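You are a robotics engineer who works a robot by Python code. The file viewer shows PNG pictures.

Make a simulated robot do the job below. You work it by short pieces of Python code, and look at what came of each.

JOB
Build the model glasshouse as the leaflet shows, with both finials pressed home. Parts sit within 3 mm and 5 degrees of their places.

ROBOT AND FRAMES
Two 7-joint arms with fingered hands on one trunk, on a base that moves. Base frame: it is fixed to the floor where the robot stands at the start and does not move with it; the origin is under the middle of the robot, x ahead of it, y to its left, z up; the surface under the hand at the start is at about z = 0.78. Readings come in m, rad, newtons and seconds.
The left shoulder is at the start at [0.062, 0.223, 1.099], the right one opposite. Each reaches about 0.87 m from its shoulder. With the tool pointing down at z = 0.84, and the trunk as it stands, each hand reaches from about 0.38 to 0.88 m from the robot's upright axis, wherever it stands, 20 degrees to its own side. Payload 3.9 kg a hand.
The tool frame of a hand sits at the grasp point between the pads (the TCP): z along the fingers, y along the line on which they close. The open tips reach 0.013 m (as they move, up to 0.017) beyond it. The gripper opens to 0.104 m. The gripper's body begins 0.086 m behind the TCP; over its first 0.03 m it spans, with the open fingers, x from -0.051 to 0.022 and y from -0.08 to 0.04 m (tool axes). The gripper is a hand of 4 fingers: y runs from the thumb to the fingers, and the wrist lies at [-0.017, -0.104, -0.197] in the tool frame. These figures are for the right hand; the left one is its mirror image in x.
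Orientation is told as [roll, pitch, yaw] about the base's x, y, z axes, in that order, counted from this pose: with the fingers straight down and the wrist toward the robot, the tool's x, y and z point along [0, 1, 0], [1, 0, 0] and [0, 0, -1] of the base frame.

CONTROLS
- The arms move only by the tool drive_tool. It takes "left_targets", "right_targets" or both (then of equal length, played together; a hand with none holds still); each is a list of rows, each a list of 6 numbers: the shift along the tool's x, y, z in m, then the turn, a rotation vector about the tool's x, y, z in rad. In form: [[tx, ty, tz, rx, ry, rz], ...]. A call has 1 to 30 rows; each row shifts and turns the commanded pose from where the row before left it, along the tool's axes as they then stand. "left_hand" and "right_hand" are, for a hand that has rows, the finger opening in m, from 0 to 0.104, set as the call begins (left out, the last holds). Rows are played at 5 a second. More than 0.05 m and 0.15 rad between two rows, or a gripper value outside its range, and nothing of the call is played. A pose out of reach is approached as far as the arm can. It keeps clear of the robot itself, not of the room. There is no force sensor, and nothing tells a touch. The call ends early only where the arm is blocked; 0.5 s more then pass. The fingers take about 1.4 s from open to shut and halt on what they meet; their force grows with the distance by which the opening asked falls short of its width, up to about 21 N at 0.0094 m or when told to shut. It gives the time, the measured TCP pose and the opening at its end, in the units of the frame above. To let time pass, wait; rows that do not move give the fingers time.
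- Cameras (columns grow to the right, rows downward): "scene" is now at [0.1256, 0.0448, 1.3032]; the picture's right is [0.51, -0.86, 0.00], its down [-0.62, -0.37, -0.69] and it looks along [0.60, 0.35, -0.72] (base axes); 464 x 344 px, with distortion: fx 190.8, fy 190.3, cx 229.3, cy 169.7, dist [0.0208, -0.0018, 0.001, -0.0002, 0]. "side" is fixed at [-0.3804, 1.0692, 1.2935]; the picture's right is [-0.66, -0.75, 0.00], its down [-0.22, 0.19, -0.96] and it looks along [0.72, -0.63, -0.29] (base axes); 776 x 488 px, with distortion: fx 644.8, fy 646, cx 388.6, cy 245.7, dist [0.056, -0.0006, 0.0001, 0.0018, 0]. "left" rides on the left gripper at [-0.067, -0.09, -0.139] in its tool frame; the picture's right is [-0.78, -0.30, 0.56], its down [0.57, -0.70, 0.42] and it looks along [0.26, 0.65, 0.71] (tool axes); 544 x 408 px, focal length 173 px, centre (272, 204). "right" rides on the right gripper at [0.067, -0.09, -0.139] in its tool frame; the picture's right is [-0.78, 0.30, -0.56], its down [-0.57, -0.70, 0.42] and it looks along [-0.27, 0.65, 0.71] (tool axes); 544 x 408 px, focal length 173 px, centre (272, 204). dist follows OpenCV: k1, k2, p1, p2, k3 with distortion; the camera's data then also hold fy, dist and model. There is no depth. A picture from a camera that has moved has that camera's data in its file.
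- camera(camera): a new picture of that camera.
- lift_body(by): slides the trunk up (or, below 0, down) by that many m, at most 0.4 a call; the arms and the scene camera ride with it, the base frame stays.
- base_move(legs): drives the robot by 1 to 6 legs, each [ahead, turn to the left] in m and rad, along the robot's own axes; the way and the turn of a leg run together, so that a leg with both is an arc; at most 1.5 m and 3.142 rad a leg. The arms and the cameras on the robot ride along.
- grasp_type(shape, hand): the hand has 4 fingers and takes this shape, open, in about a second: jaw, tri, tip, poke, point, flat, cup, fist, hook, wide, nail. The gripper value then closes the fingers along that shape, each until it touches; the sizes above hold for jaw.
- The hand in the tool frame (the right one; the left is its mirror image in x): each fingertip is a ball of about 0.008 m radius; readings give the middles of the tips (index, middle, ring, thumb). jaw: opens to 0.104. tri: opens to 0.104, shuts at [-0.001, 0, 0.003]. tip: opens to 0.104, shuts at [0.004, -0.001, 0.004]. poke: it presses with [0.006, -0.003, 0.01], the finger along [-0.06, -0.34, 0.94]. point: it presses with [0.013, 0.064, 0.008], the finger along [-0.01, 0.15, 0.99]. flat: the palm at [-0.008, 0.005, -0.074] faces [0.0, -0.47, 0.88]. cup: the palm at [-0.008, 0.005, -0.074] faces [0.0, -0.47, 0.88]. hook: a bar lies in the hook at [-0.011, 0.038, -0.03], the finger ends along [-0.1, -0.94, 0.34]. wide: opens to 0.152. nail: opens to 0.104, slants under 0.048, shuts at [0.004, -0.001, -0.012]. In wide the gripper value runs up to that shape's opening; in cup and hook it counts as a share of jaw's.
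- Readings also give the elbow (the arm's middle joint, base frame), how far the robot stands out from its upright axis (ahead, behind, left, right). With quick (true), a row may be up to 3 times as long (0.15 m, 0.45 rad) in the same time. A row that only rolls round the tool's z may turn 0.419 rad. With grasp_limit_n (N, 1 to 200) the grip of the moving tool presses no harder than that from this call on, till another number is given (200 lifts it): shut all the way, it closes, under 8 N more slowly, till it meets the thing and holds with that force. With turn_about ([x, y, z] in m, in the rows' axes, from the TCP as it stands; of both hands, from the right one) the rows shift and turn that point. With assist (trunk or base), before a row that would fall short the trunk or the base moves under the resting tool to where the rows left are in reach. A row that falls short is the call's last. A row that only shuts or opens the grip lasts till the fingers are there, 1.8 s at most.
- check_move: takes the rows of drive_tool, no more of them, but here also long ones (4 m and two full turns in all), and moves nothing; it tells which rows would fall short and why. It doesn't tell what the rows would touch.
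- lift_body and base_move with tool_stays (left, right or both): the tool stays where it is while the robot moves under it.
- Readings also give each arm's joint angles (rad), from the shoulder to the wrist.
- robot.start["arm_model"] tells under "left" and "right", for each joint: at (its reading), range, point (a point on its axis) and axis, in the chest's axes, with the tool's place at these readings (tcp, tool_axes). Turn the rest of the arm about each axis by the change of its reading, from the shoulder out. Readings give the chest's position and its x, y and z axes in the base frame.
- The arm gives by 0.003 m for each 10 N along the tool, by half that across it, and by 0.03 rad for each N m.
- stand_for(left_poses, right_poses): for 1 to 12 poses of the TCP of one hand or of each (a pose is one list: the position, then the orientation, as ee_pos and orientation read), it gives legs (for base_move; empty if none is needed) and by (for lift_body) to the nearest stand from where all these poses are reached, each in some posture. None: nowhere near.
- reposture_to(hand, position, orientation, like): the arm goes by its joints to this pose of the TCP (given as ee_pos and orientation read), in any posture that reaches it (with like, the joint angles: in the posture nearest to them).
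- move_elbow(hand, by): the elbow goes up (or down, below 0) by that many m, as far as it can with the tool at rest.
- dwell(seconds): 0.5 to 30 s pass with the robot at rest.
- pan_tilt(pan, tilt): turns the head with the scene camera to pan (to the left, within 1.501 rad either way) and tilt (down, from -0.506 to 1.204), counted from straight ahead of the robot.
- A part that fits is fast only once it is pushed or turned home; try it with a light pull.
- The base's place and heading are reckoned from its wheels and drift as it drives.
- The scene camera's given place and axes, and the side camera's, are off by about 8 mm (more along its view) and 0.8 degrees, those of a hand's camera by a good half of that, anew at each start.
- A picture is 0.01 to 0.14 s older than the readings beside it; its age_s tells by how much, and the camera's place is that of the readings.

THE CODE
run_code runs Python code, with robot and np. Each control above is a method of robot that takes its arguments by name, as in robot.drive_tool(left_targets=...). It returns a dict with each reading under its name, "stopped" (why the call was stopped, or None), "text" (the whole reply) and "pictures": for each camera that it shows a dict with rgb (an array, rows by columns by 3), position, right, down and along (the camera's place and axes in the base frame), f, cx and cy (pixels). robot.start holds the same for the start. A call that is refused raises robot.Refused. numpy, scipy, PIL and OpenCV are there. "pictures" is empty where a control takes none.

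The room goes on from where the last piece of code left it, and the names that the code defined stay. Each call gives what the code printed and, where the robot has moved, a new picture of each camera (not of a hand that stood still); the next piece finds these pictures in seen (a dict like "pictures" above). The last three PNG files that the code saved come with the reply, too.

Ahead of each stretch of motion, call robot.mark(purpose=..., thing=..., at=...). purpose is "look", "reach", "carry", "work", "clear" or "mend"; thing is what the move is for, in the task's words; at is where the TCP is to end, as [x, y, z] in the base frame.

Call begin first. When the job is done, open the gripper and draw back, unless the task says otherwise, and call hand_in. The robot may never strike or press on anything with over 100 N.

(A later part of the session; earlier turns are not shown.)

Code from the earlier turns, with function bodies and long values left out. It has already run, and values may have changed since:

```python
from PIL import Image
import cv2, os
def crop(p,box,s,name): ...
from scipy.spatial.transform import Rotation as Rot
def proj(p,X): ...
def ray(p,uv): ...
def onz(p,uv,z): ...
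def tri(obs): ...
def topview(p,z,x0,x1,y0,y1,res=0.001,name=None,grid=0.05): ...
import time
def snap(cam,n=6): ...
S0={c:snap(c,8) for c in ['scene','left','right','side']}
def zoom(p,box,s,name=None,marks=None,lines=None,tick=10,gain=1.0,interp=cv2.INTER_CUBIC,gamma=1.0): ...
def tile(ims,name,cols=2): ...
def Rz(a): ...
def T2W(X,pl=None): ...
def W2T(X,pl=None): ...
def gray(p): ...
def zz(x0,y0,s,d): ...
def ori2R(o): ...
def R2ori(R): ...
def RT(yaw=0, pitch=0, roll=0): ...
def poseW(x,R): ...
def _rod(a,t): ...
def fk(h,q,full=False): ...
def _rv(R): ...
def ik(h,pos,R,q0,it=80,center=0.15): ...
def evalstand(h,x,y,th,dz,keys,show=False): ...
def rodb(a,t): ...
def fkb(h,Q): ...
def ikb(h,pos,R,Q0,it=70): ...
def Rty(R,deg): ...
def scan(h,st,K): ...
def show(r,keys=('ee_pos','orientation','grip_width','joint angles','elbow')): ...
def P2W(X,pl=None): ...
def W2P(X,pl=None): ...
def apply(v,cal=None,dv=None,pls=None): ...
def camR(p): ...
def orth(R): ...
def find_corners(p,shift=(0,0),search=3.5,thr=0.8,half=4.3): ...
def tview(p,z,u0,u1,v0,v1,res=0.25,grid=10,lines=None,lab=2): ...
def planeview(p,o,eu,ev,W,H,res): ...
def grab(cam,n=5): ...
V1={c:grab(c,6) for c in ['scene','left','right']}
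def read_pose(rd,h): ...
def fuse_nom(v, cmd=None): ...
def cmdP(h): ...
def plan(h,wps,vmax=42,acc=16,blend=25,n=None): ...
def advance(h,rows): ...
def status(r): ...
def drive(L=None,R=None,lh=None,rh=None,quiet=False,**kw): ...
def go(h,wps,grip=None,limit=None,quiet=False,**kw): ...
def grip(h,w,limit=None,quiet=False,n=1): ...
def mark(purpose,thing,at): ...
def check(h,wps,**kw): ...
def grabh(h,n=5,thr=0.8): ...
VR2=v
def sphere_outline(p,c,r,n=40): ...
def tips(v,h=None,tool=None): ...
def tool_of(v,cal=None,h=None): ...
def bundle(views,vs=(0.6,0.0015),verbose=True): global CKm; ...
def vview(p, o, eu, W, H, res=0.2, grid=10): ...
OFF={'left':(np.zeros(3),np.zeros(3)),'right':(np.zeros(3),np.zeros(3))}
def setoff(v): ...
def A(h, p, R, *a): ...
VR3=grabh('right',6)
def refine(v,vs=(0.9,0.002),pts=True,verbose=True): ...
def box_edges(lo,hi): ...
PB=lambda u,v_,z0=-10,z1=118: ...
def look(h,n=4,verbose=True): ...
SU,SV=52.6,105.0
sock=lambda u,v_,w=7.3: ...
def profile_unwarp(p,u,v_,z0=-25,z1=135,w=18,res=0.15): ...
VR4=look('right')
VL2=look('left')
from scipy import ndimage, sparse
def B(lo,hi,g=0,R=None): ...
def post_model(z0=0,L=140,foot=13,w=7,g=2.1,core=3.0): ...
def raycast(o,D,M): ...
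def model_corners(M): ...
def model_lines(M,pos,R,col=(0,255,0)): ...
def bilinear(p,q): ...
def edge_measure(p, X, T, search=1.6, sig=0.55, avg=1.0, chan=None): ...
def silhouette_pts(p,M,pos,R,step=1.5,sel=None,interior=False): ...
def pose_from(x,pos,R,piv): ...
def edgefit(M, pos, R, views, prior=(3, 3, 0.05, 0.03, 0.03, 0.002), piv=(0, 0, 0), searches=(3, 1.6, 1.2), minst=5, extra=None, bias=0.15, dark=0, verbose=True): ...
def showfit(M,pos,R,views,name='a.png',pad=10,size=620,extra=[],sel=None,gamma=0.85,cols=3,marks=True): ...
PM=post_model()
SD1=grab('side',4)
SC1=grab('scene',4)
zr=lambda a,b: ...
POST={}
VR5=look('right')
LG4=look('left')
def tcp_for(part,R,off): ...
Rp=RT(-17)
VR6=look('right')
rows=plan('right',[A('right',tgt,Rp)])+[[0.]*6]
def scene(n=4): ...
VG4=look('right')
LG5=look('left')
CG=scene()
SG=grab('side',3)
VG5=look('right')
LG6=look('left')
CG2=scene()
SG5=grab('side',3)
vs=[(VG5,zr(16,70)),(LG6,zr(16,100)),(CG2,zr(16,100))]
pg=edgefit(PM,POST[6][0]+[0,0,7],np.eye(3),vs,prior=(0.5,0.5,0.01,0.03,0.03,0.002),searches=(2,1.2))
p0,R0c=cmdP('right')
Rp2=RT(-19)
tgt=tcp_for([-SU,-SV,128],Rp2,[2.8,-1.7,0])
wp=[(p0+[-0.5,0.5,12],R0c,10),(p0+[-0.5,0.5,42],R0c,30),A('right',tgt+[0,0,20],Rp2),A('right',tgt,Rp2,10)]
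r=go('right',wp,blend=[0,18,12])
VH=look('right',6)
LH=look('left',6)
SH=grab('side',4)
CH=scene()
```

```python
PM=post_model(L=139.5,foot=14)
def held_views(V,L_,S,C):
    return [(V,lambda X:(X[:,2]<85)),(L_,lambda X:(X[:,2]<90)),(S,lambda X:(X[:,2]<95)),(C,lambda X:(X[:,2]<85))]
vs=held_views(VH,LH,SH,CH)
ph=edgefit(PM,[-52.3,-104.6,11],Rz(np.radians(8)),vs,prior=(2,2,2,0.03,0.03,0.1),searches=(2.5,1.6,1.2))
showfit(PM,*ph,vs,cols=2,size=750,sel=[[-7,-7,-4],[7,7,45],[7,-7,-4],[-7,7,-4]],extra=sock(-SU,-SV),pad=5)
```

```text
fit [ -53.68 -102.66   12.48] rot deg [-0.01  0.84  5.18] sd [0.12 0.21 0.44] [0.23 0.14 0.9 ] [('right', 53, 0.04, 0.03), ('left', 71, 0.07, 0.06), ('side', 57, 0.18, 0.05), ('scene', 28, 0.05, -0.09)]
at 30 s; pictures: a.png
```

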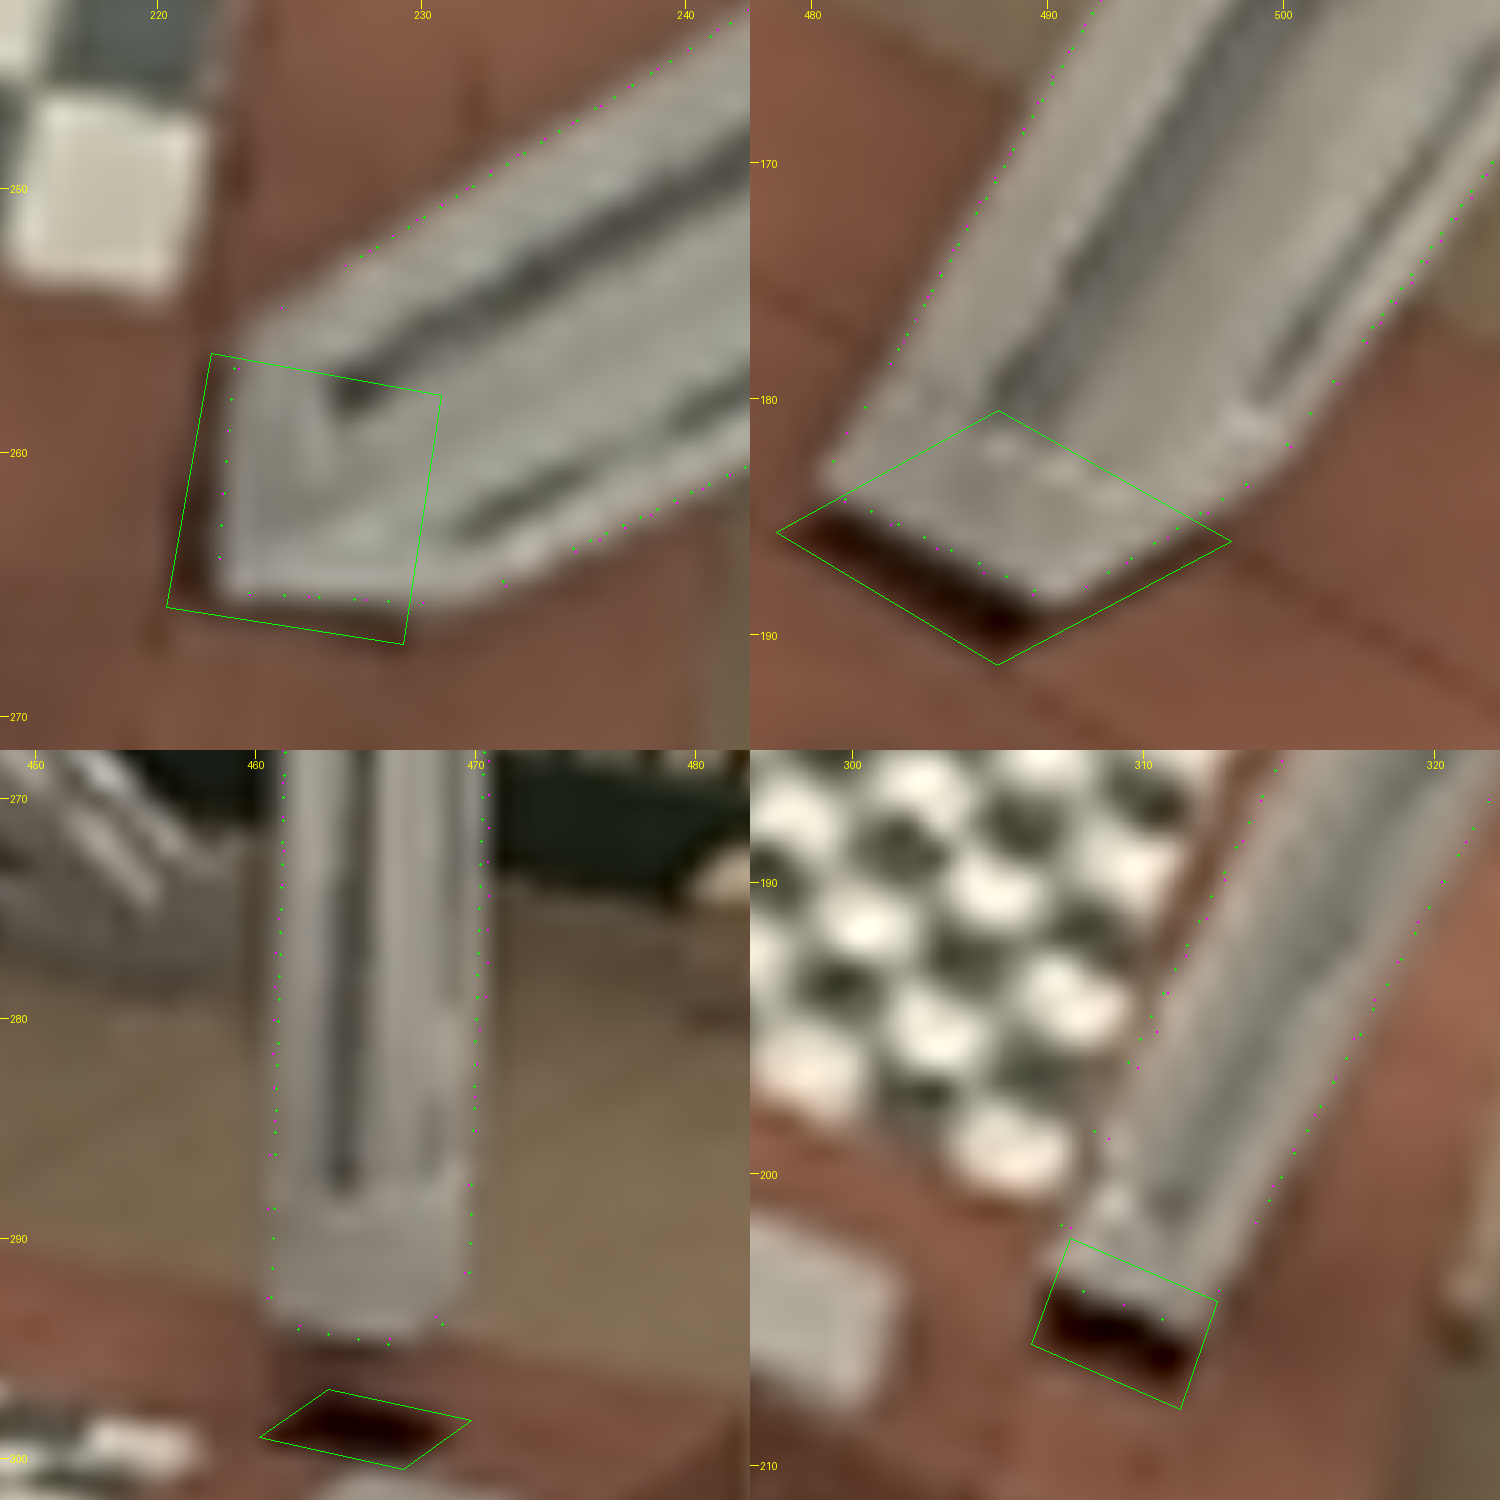

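```python
class PV:
    def __init__(s,p,M,pos,R,sel,ss=4,margin=2.0,dark=45,bgsp=5,sig=None,mask=None):
        s.p=p;s.ss=ss; s.sig=sig or {'right':0.5,'left':0.5,'side':0.55,'scene':0.5}[p['cam']]
        H,W=p['rgbf'].shape[:2]; C=model_corners(M)
        q=proj(p,C@R.T+pos); x0,y0=np.maximum(np.floor(q.min(0))-5,0).astype(int); x1,y1=np.minimum(np.ceil(q.max(0))+6,[W,H]).astype(int)
        u,v=np.meshgrid(np.arange(x0,x1),np.arange(y0,y1)); D=ray(p,np.c_[u.ravel(),v.ravel()])
        o=(p['position']-pos)@R; t,f=raycast(o,D@R,M); X=o+(D@R)*np.where(np.isfinite(t),t,0)[:,None]
        ins=(f>=0).reshape(u.shape); good=((f>=0)&(sel(X) if sel else True)).reshape(u.shape)
        dg=ndimage.distance_transform_edt(~good); db=ndimage.distance_transform_edt(~(ins&~good)) if (ins&~good).any() else np.full(u.shape,99.)
        use=(dg<=margin+0.5)&(dg<db)
        if mask is not None: use&=mask(u,v)
        yy,xx=np.nonzero(use); s.ok=len(yy)>20
        if not s.ok: return
        bx0,by0,bx1,by1=xx.min()+x0-3,yy.min()+y0-3,xx.max()+x0+4,yy.max()+y0+4
        s.box=(bx0,by0,bx1,by1); s.ix=xx+x0-bx0; s.iy=yy+y0-by0; s.I=p['rgbf'][yy+y0,xx+x0].astype(float)
        gu,gv=np.meshgrid(bx0+(np.arange((bx1-bx0)*ss)+0.5)/ss-0.5,by0+(np.arange((by1-by0)*ss)+0.5)/ss-0.5); s.sh=gu.shape
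        near=np.zeros((by1-by0,bx1-bx0),bool); near[s.iy,s.ix]=True; near=ndimage.binary_dilation(near,np.ones((5,5)))
        s.sub=np.nonzero(np.kron(near,np.ones((ss,ss),bool)).ravel())[0]
        jit=np.random.RandomState(0).uniform(-0.5,0.5,(len(s.sub),2))/ss
        s.D=ray(p,np.c_[gu.ravel(),gv.ravel()][s.sub]+jit).astype(np.float32)
        gx=s.ix/bgsp;gy=s.iy/bgsp;nx=int(gx.max())+2; Bg=np.zeros((len(gx),nx*(int(gy.max())+2))); r_=np.arange(len(gx))
        for a in(0,1):
            for b in(0,1): Bg[r_,(gy.astype(int)+b)*nx+gx.astype(int)+a]=np.abs(1-a-gx%1)*np.abs(1-b-gy%1)
        s.Bg=Bg[:,Bg.sum(0)>0.05]; s.w=np.ones(len(gx)); s.faces=None
        c=np.c_[s.ix,s.iy].astype(float);c-=c.mean(0); ax=np.linalg.svd(c,full_matrices=False)[2][0]; s.lin=(c@ax)/np.abs(c@ax).max()
    def basis(s,M,pos,R):
        t,f=raycast((s.p['position']-pos)@R,s.D@R.astype(np.float32),M)
        if s.faces is None: s.faces=[k for k in np.unique(f) if k>=0]
        F=np.full(s.sh[0]*s.sh[1],-1,np.int16);F[s.sub]=f;F=F.reshape(s.sh); out=[]
        for k in s.faces+[-1]:
            m=cv2.GaussianBlur((F==k).astype(np.float32),(0,0),np.sqrt(max(s.sig**2-1/12,0.01))*s.ss)
            out.append(cv2.resize(m,(s.sh[1]//s.ss,s.sh[0]//s.ss),interpolation=cv2.INTER_AREA)[s.iy,s.ix])
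        out=np.array(out).T; fg=out[:,:-1]; tot=1-out[:,-1:]
        return np.c_[tot,tot*s.lin[:,None],tot*s.lin[:,None]**2,out[:,-1:],fg,fg*s.lin[:,None],s.Bg*out[:,-1:]]
    def solve(s,A):
        nf=len(s.faces); lam=np.r_[np.full(4,1e-3),np.full(nf,0.05),np.full(nf,0.5),np.full(s.Bg.shape[1],0.05)]
        Aw=A*s.w[:,None]; s.N=np.linalg.inv(Aw.T@Aw+np.diag(lam**2)); s.c=s.N@(Aw.T@(s.I*s.w[:,None])); s.fitI=A@s.c; s.e=s.I-s.fitI; return Aw
def photofit(M,pos,R,views,prior=(3,3,3,0.03,0.03,0.1),piv=(0,0,0),iters=5,verbose=True,shape=None,extra=None,**kw):
    # shape: (function(params)->model, start params, prior sd, steps)
    pos=np.array(pos,float);piv=np.array(piv,float); ns=len(shape[1]) if shape else 0
    x=np.zeros(6+ns); pr=np.r_[prior,shape[2] if shape else []]; size=np.ptp(model_corners(M),axis=0)
    Lr=np.array([np.hypot(size[1],size[2]),np.hypot(size[0],size[2]),np.hypot(size[0],size[1])])
    st=np.r_[0.3,0.3,0.3,0.6/Lr,shape[3] if shape else []]
    mod=lambda x:(shape[0](np.array(shape[1])+x[6:]) if shape else M,)+pose_from(x,pos,R,piv)
    pv=[PV(v[0],M,pos,R,v[1],**dict(kw,**(v[2] if len(v)>2 and isinstance(v[2],dict) else {}))) for v in views]; pv=[a for a in pv if a.ok]
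    for it in range(iters):
        Hs=np.diag(1/pr**2); g=-x/pr**2
        for a in pv:
            A=a.basis(*mod(x))
            for k in range(2):
                Aw=a.solve(A); en=np.linalg.norm(a.e,axis=1); a.sc=max(np.median(en),2.0); a.w=1/np.sqrt(1+(en/(2.5*a.sc))**2)
            Aw=a.solve(A); J=[]
            for j in range(len(x)):
                if pr[j]<st[j]*0.1: J.append(np.zeros(a.I.size)); continue
                d=np.zeros(len(x));d[j]=st[j]; dI=(a.basis(*mod(x+d))-a.basis(*mod(x-d)))@a.c/(2*st[j])*a.w[:,None]
                J.append((dI-Aw@(a.N@(Aw.T@dI))).ravel())
            J=np.array(J).T; s2=(a.sc*2.5)**2
            Hs+=J.T@J/s2; g+=J.T@(a.e*a.w[:,None]).ravel()/s2
        if extra:
            e0=extra(*mod(x)[1:]); Je=np.array([(extra(*mod(x+np.eye(len(x))[j]*1e-4)[1:])-e0)/1e-4 for j in range(len(x))]).T; Hs+=Je.T@Je; g-=Je.T@e0
        dx=np.linalg.solve(Hs,g); x=x+dx
    Mm,p1,R1=mod(x); sd=np.sqrt(np.diag(np.linalg.inv(Hs))); photofit.pv=pv; photofit.shape=(np.array(shape[1])+x[6:]) if shape else None
    if verbose: print('pfit',np.round(p1,2),'rot deg',np.round(np.degrees(_rv(R1)),2),'sd',np.round(sd[:3],2),np.round(np.degrees(sd[3:6]),2),[(a.p['cam'],len(a.I),round(a.sc,1)) for a in pv],'last',np.round(np.abs(dx/sd).max(),2),(photofit.shape,sd[6:]) if shape else '')
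    return p1,R1
def showphoto(name='b.png',size=450):
    ims=[]
    for a in photofit.pv:
        w,h=a.box[2]-a.box[0],a.box[3]-a.box[1]
        for I in(a.I,a.fitI,128+3*a.e):
            im=np.zeros((h,w,3),np.uint8); im[a.iy,a.ix]=np.clip(I,0,255); s=size/max(w,h); ims.append(Image.fromarray(im).resize((int(w*s),int(h*s)),Image.BICUBIC))
    tile(ims,name,3)
t=time.time()
shp=(lambda s:post_model(L=139.5,foot=14,w=s[0],g=s[1],core=s[2]),[7,2.1,3.0],[0.5,1,1.5],[0.2,0.2,0.3])
for i,vv in[(2,VR3),(3,VR3),(4,VR6),(5,VR6)]:
    photofit(PM,POST[i][0]+[0,0,1],np.eye(3),[(vv,zr(20,125)),(VR4,zr(20,125))],prior=(1,1,0.001,0.003,0.003,0.1),shape=shp)
showphoto(); print(time.time()-t)
```

```text
pfit [154.91  66.34 -21.  ] rot deg [0.22 0.11 1.28] sd [0.3  0.34 0.  ] [0.13 0.11 0.52] [('right', 2329, np.float64(15.9)), ('right', 1907, np.float64(14.7))] last 6.43 (array([7.4051, 2.1   , 6.8942]), array([0.0704, 1.    , 0.1029]))
pfit [154.63  23.72 -21.  ] rot deg [ 0.1   0.5  11.12] sd [0.13 0.09 0.  ] [0.04 0.07 0.32] [('right', 1514, np.float64(8.2)), ('right', 1216, np.float64(7.9))] last 5.73 (array([6.5622, 1.5258, 7.1334]), array([0.0218, 0.0186, 0.1473]))
pfit [154.17 -21.47 -21.  ] rot deg [0.16 0.07 4.62] sd [0.18 0.07 0.  ] [0.04 0.11 0.36] [('right', 759, np.float64(5.4)), ('right', 785, np.float64(5.3))] last 1.07 (array([6.9345, 1.8376, 4.6788]), array([0.0379, 0.0235, 0.3896]))
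pfit [154.76 -65.72 -21.  ] rot deg [ 0.17  0.11 -1.  ] sd [0.18 0.11 0.  ] [0.07 0.11 0.36] [('right', 865, np.float64(8.4)), ('right', 718, np.float64(5.6))] last 1.1 (array([7.4358, 1.9576, 3.4424]), array([0.0357, 0.0437, 0.5197]))
39.20987415313721
at 30 s; pictures: b.png
```

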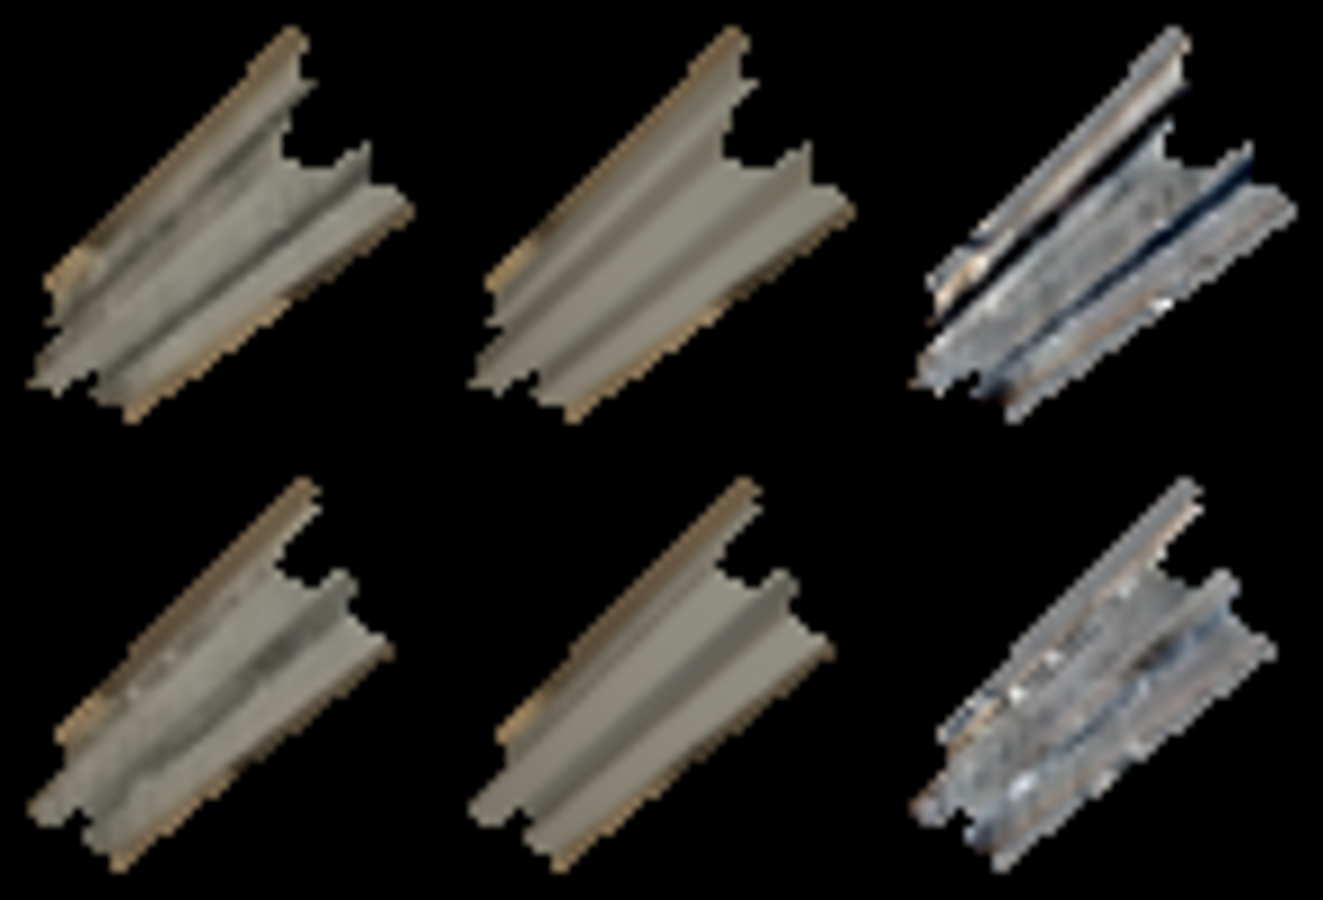

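```python
def post_model(z0=0,L=139.5,foot=14,w=7,g=1.9,core=3.0):
    M=[B([-w,-w,z0],[w,w,z0+foot],0),B([-core,-core,z0+foot],[core,core,z0+L],1)]; k=2
    for a in(-1,1):
        for b in(-1,1):
            M.append(B([min(a*g,a*w),min(b*g,b*w),z0+foot],[max(a*g,a*w),max(b*g,b*w),z0+L],k)); k+=1
    return M
PM=post_model()
t=time.time()
shp=(lambda s:post_model(w=s[0],g=s[1]),[7,1.9],[0.5,1],[0.2,0.2])
for i,vv in[(1,VR3),(2,VR3),(3,VR3),(4,VR6),(5,VR6),(6,VR6)]:
    photofit(PM,POST[i][0]+[0,0,1],np.eye(3),[(vv,zr(20,125 if i<6 else 90))],prior=(1,1,0.001,0.003,0.003,0.1),shape=shp,sig=0.42)
showphoto(); print(time.time()-t)
```

```text
pfit [155.27 110.82 -21.  ] rot deg [0.29 0.1  0.27] sd [0.03 0.05 0.  ] [0.03 0.02 0.11] [('right', 3549, np.float64(5.2))] last 1.51 (array([7.0737, 1.6225]), array([0.0087, 0.0092]))
pfit [154.71  65.79 -21.  ] rot deg [ 0.19  0.16 -1.12] sd [0.07 0.07 0.  ] [0.05 0.04 0.13] [('right', 2328, np.float64(5.6))] last 3.2 (array([7.0211, 1.7904]), array([0.0152, 0.0111]))
pfit [155.31  22.29 -21.  ] rot deg [ 0.14  0.25 -0.61] sd [0.1  0.08 0.  ] [0.05 0.07 0.26] [('right', 1513, np.float64(5.8))] last 0.67 (array([7.1375, 1.7105]), array([0.0202, 0.0216]))
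pfit [154.67 -21.45 -21.  ] rot deg [0.23 0.   3.39] sd [0.32 0.11 0.  ] [0.04 0.14 0.76] [('right', 756, np.float64(5.0))] last 0.59 (array([6.8401, 1.7971]), array([0.0992, 0.0307]))
pfit [153.68 -65.49 -21.  ] rot deg [ 0.05 -0.06 -2.71] sd [0.17 0.15 0.  ] [0.08 0.1  0.49] [('right', 863, np.float64(5.1))] last 0.67 (array([6.815 , 1.9404]), array([0.035 , 0.0477]))
pfit [ 155.03 -110.32  -21.  ] rot deg [ 0.04 -0.   -1.51] sd [0.16 0.21 0.  ] [0.12 0.1  0.64] [('right', 512, np.float64(5.7))] last 0.49 (array([6.981 , 1.7063]), array([0.0369, 0.0718]))
35.37979459762573
at 30 s; pictures: b.png
```

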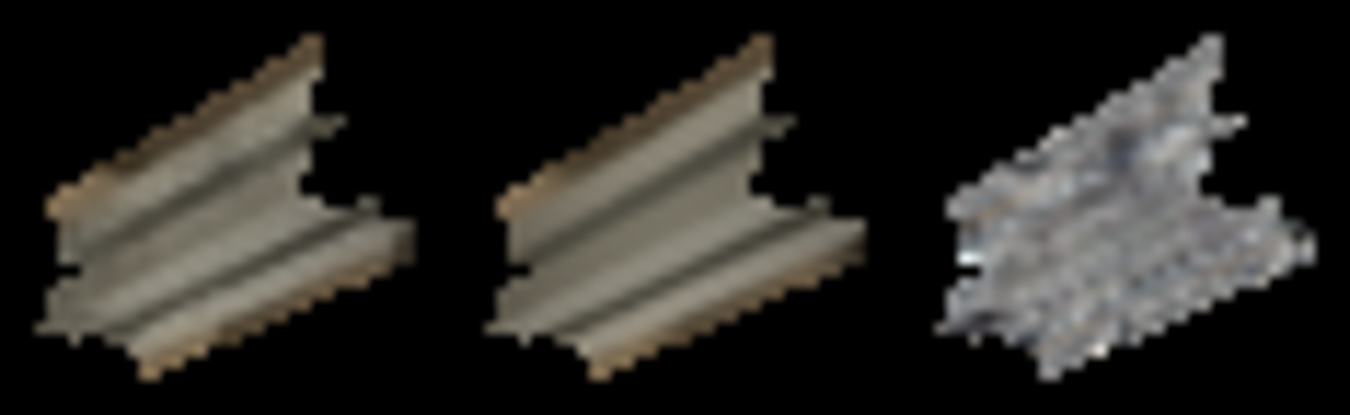

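```python
PM=post_model(g=1.7)
for i,vv in[(3,VR6),(4,VR6),(5,VR6),(6,VR6),(6,VR5),(6,VR4),(6,VL2),(5,VL2)]:
    photofit(PM,POST[i][0]+[0,0,1],np.eye(3),[(vv,zr(20,125 if i<6 else 85))],prior=(1,1,0.001,0.003,0.003,0.1),sig=0.42,iters=4)
print('held')
for vv in[[(VH,zr(16,85))],[(LH,zr(16,90))],[(VH,zr(16,85)),(LH,zr(16,90))]]:
    photofit(PM,*ph,vv,prior=(0.3,0.3,0.001,0.003,0.003,0.1),sig=0.42,iters=4)
showphoto()
```

```text
pfit [154.55  21.84 -21.  ] rot deg [0.25 0.03 0.35] sd [0.12 0.08 0.  ] [0.03 0.06 0.3 ] [('right', 1498, np.float64(5.4))] last 1.34 
pfit [155.1  -21.62 -21.  ] rot deg [ 0.19 -0.15  2.05] sd [0.24 0.1  0.  ] [0.04 0.13 0.67] [('right', 755, np.float64(5.0))] last 1.47 
pfit [154.26 -65.91 -21.  ] rot deg [ 0.14  0.05 -1.87] sd [0.16 0.12 0.  ] [0.07 0.1  0.51] [('right', 865, np.float64(5.7))] last 1.18 
pfit [ 154.76 -110.05  -21.  ] rot deg [-0.01 -0.01 -2.2 ] sd [0.14 0.19 0.  ] [0.12 0.1  0.61] [('right', 461, np.float64(5.3))] last 0.54 
pfit [ 154.97 -110.01  -21.  ] rot deg [-0.02 -0.11 -1.72] sd [0.25 0.18 0.  ] [0.11 0.13 0.87] [('right', 377, np.float64(4.8))] last 0.49 
pfit [ 154.81 -109.7   -21.  ] rot deg [-0.03 -0.01 -0.32] sd [0.2  0.16 0.  ] [0.11 0.12 0.7 ] [('right', 417, np.float64(4.8))] last 0.72 
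pfit [ 154.79 -109.28  -21.  ] rot deg [0.14 0.01 0.88] sd [0.27 0.21 0.  ] [0.12 0.12 0.89] [('left', 313, np.float64(4.2))] last 0.42 
pfit [153.17 -65.   -21.  ] rot deg [-0.01  0.05 -3.89] sd [0.24 0.16 0.  ] [0.09 0.13 1.12] [('left', 493, np.float64(4.9))] last 0.81 
held
pfit [ -53.49 -102.72   12.48] rot deg [0.13 0.9  4.55] sd [0.08 0.12 0.  ] [0.1  0.07 0.41] [('right', 502, np.float64(4.2))] last 0.51 
pfit [ -53.57 -102.72   12.48] rot deg [-0.06  0.9   5.5 ] sd [0.08 0.14 0.  ] [0.11 0.07 0.36] [('left', 825, np.float64(6.0))] last 0.25 
pfit [ -53.51 -102.75   12.48] rot deg [0.02 0.89 5.07] sd [0.06 0.09 0.  ] [0.08 0.05 0.26] [('right', 502, np.float64(4.1)), ('left', 825, np.float64(5.8))] last 0.96
at 30 s; pictures: b.png
```

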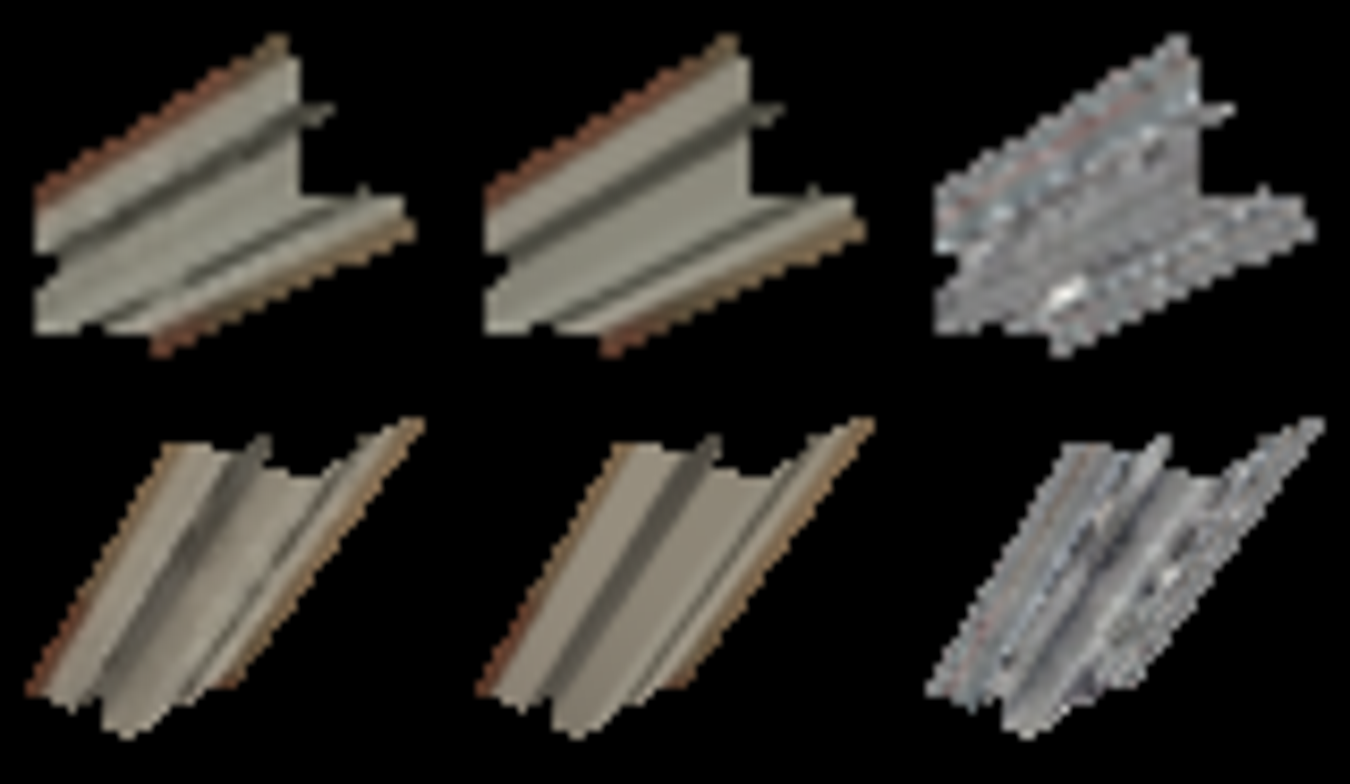

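```python
def sock_meas(p,u,v_):
    out=[]
    for ax,sg in[(0,-1),(0,1),(1,-1),(1,1)]:
        t=np.linspace(-4,4,7); X=np.zeros((7,3)); X[:,0]=u;X[:,1]=v_; X[:,ax]+=sg*7.2; X[:,1-ax]+=t; T=np.tile(np.eye(3)[1-ax],(7,1))
        q,n,st,_,_=edge_measure(p,X,T,search=1.2,avg=0.6)
        if (st>5).sum()<4: return None
        out.append(np.median(onz(p,q[st>5],0)[:,ax]))
    return np.array([(out[0]+out[1])/2,(out[2]+out[3])/2,out[1]-out[0],out[3]-out[2]])
SOCK={'NR':(-SU,-SV),'NM':(-SU,0),'NL':(-SU,SV),'FR':(SU,-SV),'FM':(SU,0),'FL':(SU,SV)}
for k,(u,v_) in SOCK.items():
    print(k)
    for nm,p in[('S0r',S0['right']),('S0l',S0['left']),('V1r',V1['right']),('VR2',VR2),('VR3',VR3),('VR6',VR6),('VH',VH),('VL2',VL2),('LG6',LG6),('side',SD1),('scene',SC1)]:
        if k=='NR' and nm=='VH': continue
        m=sock_meas(p,u,v_)
        if m is not None: print('   ',nm,np.round(m,2))
```

```text
NR
    S0r [ -52.4  -104.78   14.03   14.03]
    S0l [ -52.51 -104.62   13.69   13.46]
    V1r [ -52.58 -104.65   13.97   14.16]
    VL2 [ -52.54 -104.57   13.97   13.92]
    LG6 [ -52.54 -104.56   13.9    13.8 ]
    side [ -52.78 -104.23   14.85   14.82]
    scene [ -52.23 -104.81   13.95   14.7 ]
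NM
    S0r [-52.53  -0.08  13.96  13.94]
    V1r [-52.54   0.12  14.21  13.76]
    VH [-52.5    0.08  14.11  14.14]
    side [-51.5    0.15  16.57  13.19]
    scene [-51.32   0.11  13.24  13.76]
NL
    S0l [-52.51 105.1   13.73  13.56]
    V1r [-52.51 104.76  13.96  13.7 ]
    VH [-52.54 104.77  14.09  14.09]
    VL2 [-52.57 104.87  13.96  13.93]
    LG6 [-52.55 104.82  14.04  14.14]
    side [-52.68 105.21  14.22  13.93]
    scene [-52.41 104.78  13.87  14.04]
FR
    S0r [  52.14 -104.74   13.74   14.03]
    S0l [  52.09 -104.66   13.31   13.67]
    V1r [  51.96 -104.27   13.53   13.04]
    VR2 [  52.42 -104.57   14.17   13.88]
    VR3 [  52.32 -104.52   14.16   14.07]
    VR6 [  52.4  -104.63   14.23   14.02]
    VH [  51.94 -104.69   13.74   13.79]
    VL2 [  52.15 -104.58   13.83   13.69]
    LG6 [  52.23 -104.58   13.51   13.81]
    side [  51.93 -103.61   14.7    13.43]
    scene [  52.15 -104.86   14.05   14.93]
FM
    S0r [52.21 -0.08 13.98 13.72]
    S0l [51.14  0.18 15.16 13.13]
    V1r [51.39  0.03 14.67 13.66]
    VR2 [52.42 -0.08 14.17 13.96]
    VR3 [52.4  -0.11 14.24 14.08]
    VR6 [52.41 -0.01 14.21 14.18]
    VH [52.03 -0.06 13.85 13.89]
    VL2 [51.16  0.11 15.08 13.38]
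    LG6 [51.12  0.18 15.53 13.52]
    scene [52.04  0.13 14.24 14.09]
FL
    S0l [ 52.2  104.89  13.08  13.47]
    V1r [ 52.19 104.84  13.45  13.49]
    VH [ 52.16 104.75  13.75  13.92]
    VL2 [ 52.11 104.92  13.61  13.65]
    LG6 [ 51.95 104.85  13.57  13.59]
    scene [ 51.7  104.66  13.65  14.82]
at 30 s; pictures: none, as the robot has not moved
```

```python
SU,SV=52.48,104.7
SOCK={'NR':(-52.52,-104.65),'NM':(-52.52,0.05),'NL':(-52.53,104.8),'FR':(52.4,-104.6),'FM':(52.4,-0.03),'FL':(52.4,104.8)}
def relpose(v,part):
    p,R=tool_of(v); return (R.T@(part[0]-p),R.T@part[1])
def tool_for(rel,pos,R=np.eye(3)):
    Rt=R@rel[1].T; return np.array(pos,float)-Rt@rel[0],Rt
def part_at(v,rel):
    p,R=tool_of(v); return p+R@rel[0],R@rel[1]
REL=relpose(VH,(np.array([-53.6,-102.7,12.4]),Rot.from_rotvec(np.radians([0,0.87,5.15])).as_matrix())); print(REL[0])
T=tool_for(REL,[*SOCK['NR'],3.0])
mark('carry','post',T[0])
r=go('right',[A('right',*T)],vmax=6,acc=4)
def measure_post(h,rel,oth=True,side=True,sc_=True,show=True,yawprior=0.01,zmin=None,n=5):
    V=look(h,n); vs=[]; p0,R0_=part_at(V,rel)
    lo=(-1 if p0[2]>0.8 else -p0[2]+4) if zmin is None else zmin
    vs.append((V,lambda X:(X[:,2]<85)&(X[:,2]>lo)))
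    if oth:
        o='left' if h=='right' else 'right'; O=grab(o,n); fuse_nom(O); O.update(apply(O)); O['ck']=find_corners(O); refine(O,verbose=False); vs.append((O,lambda X:(X[:,2]<90)&(X[:,2]>lo)))
    if side: vs.append((grab('side',2),lambda X:(X[:,2]<95)&(X[:,2]>lo),0.7))
    if sc_: vs.append((scene(2),lambda X:(X[:,2]<85)&(X[:,2]>lo)))
    print('pred',np.round(p0,2),np.round(np.degrees(_rv(R0_)),2))
    ph=edgefit(PM,p0,R0_,vs,prior=(1,1,0.3,0.01,0.01,yawprior),searches=(1.6,1.2))
    if show: showfit(PM,*ph,vs,cols=2,size=600,sel=[[-7,-7,-4],[7,7,45],[7,-7,-4],[-7,7,-4]],extra=sum([sock(*s,7.15) for s in SOCK.values()],[]),pad=5)
    return V,ph,vs
V,ph,vs=measure_post('right',REL,yawprior=0.1)
```

```text
[  3.4674  -4.04   117.4262]
t 31.2 stopped None chest z 1.0972
  left cmd [-60. 185. 255.] read-cmd [0.5 1.4 0.1] mrad [ 0.  1. -2.] grip 0.1035 q [-0.29  1.97  0.64  2.23  1.61 -1.12  0.87]
  right cmd [ -52.7 -108.6  118. ] read-cmd [-0.4 -2.3  1.3] mrad [-3.  4.  2.] grip 0.0086 q [ 1.5   0.75 -1.18  1.82 -2.13  1.76 -1.44]
right n 119 rms 0.07 dv [-0.8 -1.  -1.1  0.1  2.9 -0.9]
right tool [ -52.6  -109.77  119.64] off [ 0.09 -1.19  1.62] [-5.4  3.7  2.1]
pred [ -53.59 -105.69    2.17] [-0.08  0.33 -0.07]
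fit [ -53.66 -105.68    2.41] rot deg [-0.04  0.4  -0.6 ] sd [0.1  0.16 0.25] [0.2  0.12 1.04] [('right', 53, 0.04, 0.04), ('left', 69, 0.06, 0.0), ('side', 57, 0.21, 0.0), ('scene', 26, 0.06, -0.02)]
at 31 s; pictures: scene, right, side, a.png
```

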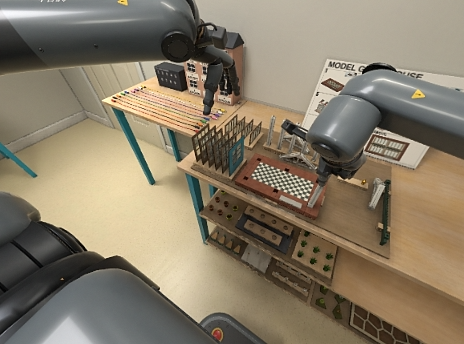

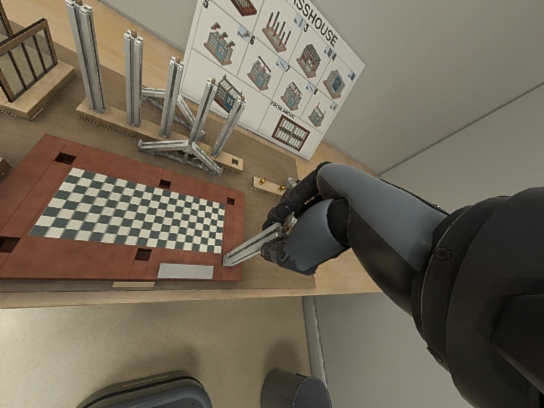

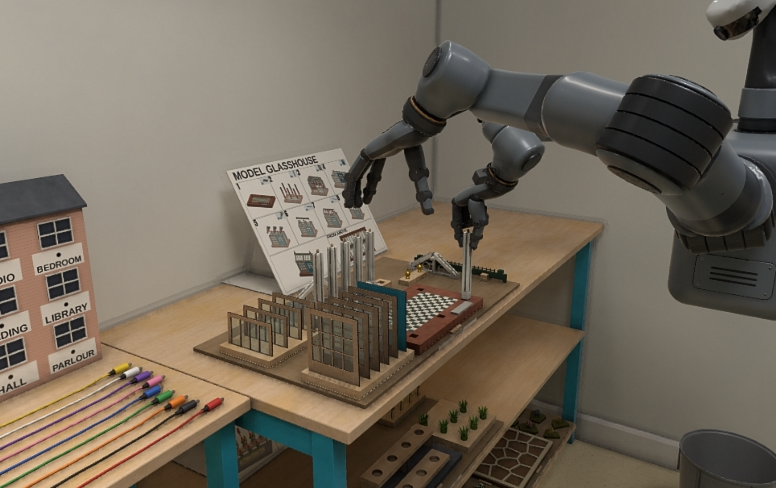

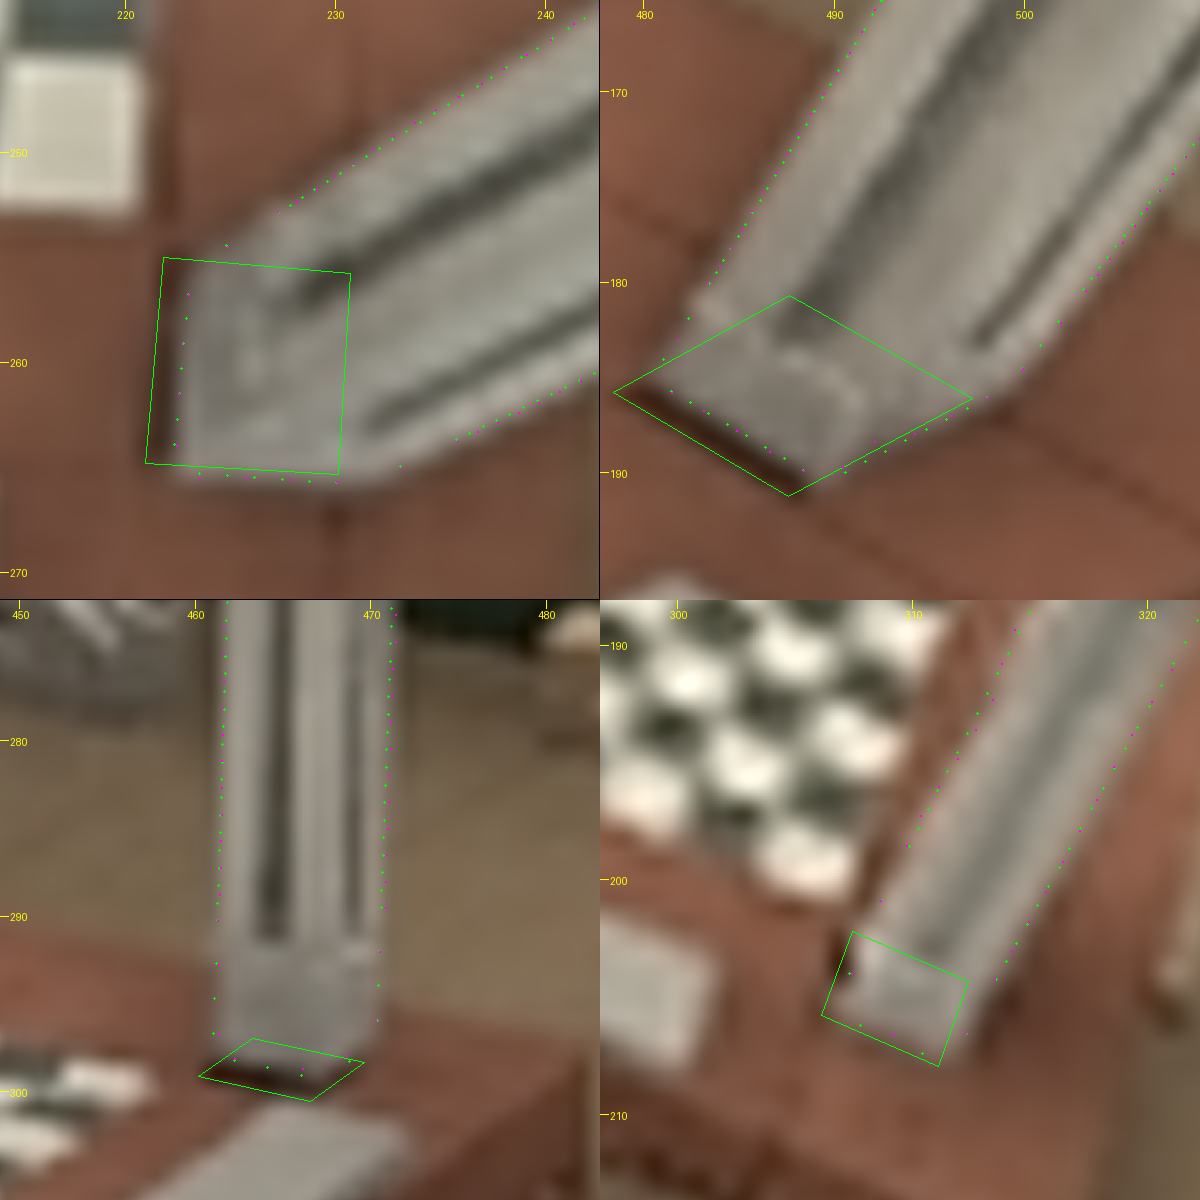

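```python
REL=relpose(V,(np.array([-53.63,-105.68,2.3]),Rot.from_rotvec(np.radians([-0.05,0.37,-0.3])).as_matrix()))
ARMLOG=[]
def nudge(h,d,rot=None,piv=None,**kw):
    p0,R0c=cmdP(h); d=np.array(d,float)
    if rot is not None:
        dR=Rot.from_rotvec(np.radians(rot)).as_matrix(); piv=p0 if piv is None else np.array(piv,float)
        return go(h,[(piv+dR@(p0-piv)+d,dR@R0c)],**kw)
    return go(h,[(p0+d,R0c)],**kw)
def where(h,rel,n=4):
    V=look(h,n,verbose=False); p,R=part_at(V,rel); print('  part',np.round(p,2),np.round(np.degrees(_rv(R)),2)); return V,p,R
r=nudge('right',[1.11,1.03,-0.8],quiet=True)
V,p,R=where('right',REL)
```

```text
right tool [ -51.19 -108.04  119.42] off [ 0.38 -0.5   2.19] [-6.4  3.4  2.4]
  part [ -52.19 -104.08    2.07] [-0.11  0.35 -0.28]
at 32 s; pictures: scene, side
```

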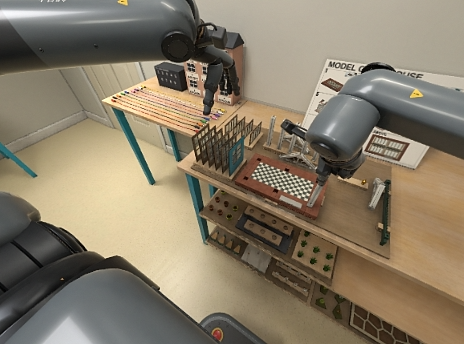

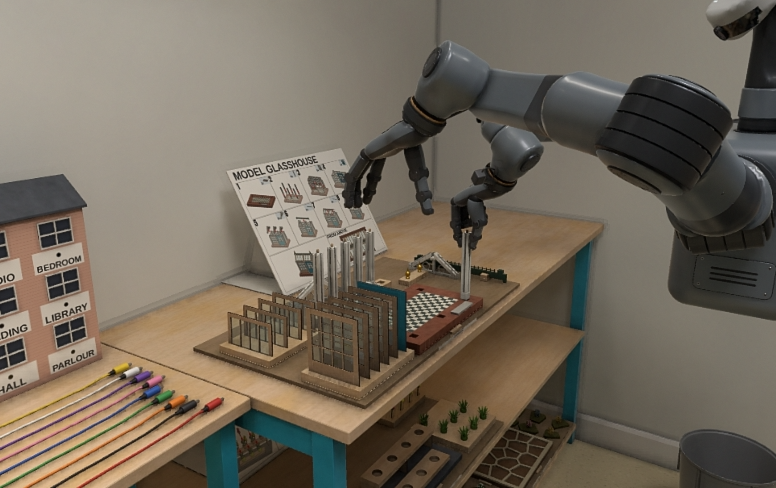

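```python
r=nudge('right',[-0.25,-0.4,-1.2],quiet=True)
V,p,R=where('right',REL)
```

```text
right tool [ -51.91 -108.53  117.05] off [-0.08 -0.59  1.03] [-6.2  3.3  2.4]
  part [ -52.9  -104.55   -0.29] [-0.1   0.35 -0.28]
at 32 s; pictures: scene, side
```

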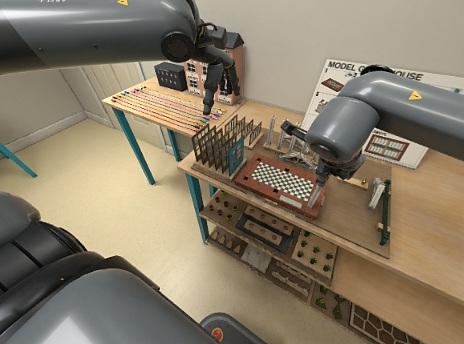

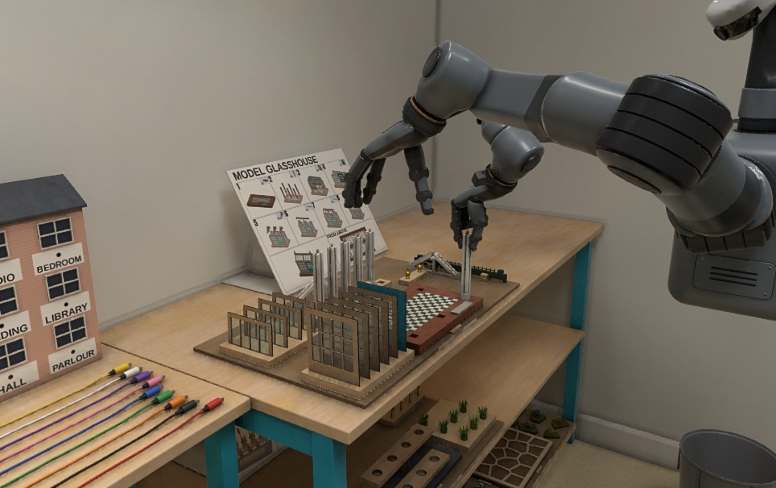

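```python
mark('work','post',tool_for(REL,[*SOCK['NR'],-13])[0])
r=nudge('right',[0.3,0,-3],vmax=1.5,acc=3); print(r['right_fingertips'])
V=look('right'); p,R=part_at(V,REL); print(p,np.degrees(_rv(R)))
Lv=look('left'); Sv=grab('side',2)
tile([profile_unwarp(q,*SOCK['NR'],-15,160) for q in [V,Lv,Sv,SH]],'b.png',4)
showfit(PM,p,R,[V,Lv,Sv],cols=3,size=600,sel=[[-7,-7,-4],[7,7,45],[7,-7,-4],[-7,7,-4]],extra=sock(*SOCK['NR'],7.15),pad=5)
```

```text
t 33.1 stopped None chest z 1.0972
  left cmd [-60. 185. 255.] read-cmd [0.5 1.4 0.1] mrad [ 0.  1. -2.] grip 0.1035 q [-0.29  1.97  0.64  2.23  1.61 -1.12  0.87]
  right cmd [ -51.5 -107.9  113. ] read-cmd [ 0.2 -0.5  0.5] mrad [-3.  4.  2.] grip 0.0086 q [ 1.5   0.74 -1.19  1.82 -2.14  1.75 -1.43]
[[0.0073, 0.0089, 0.0042], [-0.0117, -0.0012, -0.0572], [-0.0306, -0.0038, -0.0653], [-0.0015, -0.0128, 0.0011]]
right n 119 rms 0.07 dv [-0.1 -0.2 -0.9  0.   3.5 -1.2]
right tool [ -51.02 -109.23  114.05] off [ 0.5  -1.28  1.03] [-6.9  3.6  2. ]
[ -52.033  -105.3166   -3.2904] [-0.137   0.3607 -0.3079]
left n 119 rms 0.05 dv [-0.2  0.1 -0.3 -0.3  0.5  0.1]
left tool [-59.77 186.24 255.47] off [0.23 1.24 0.47] [-0.3  0.6 -2.3]
at 33 s; pictures: scene, right, side, b.png, a.png
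```

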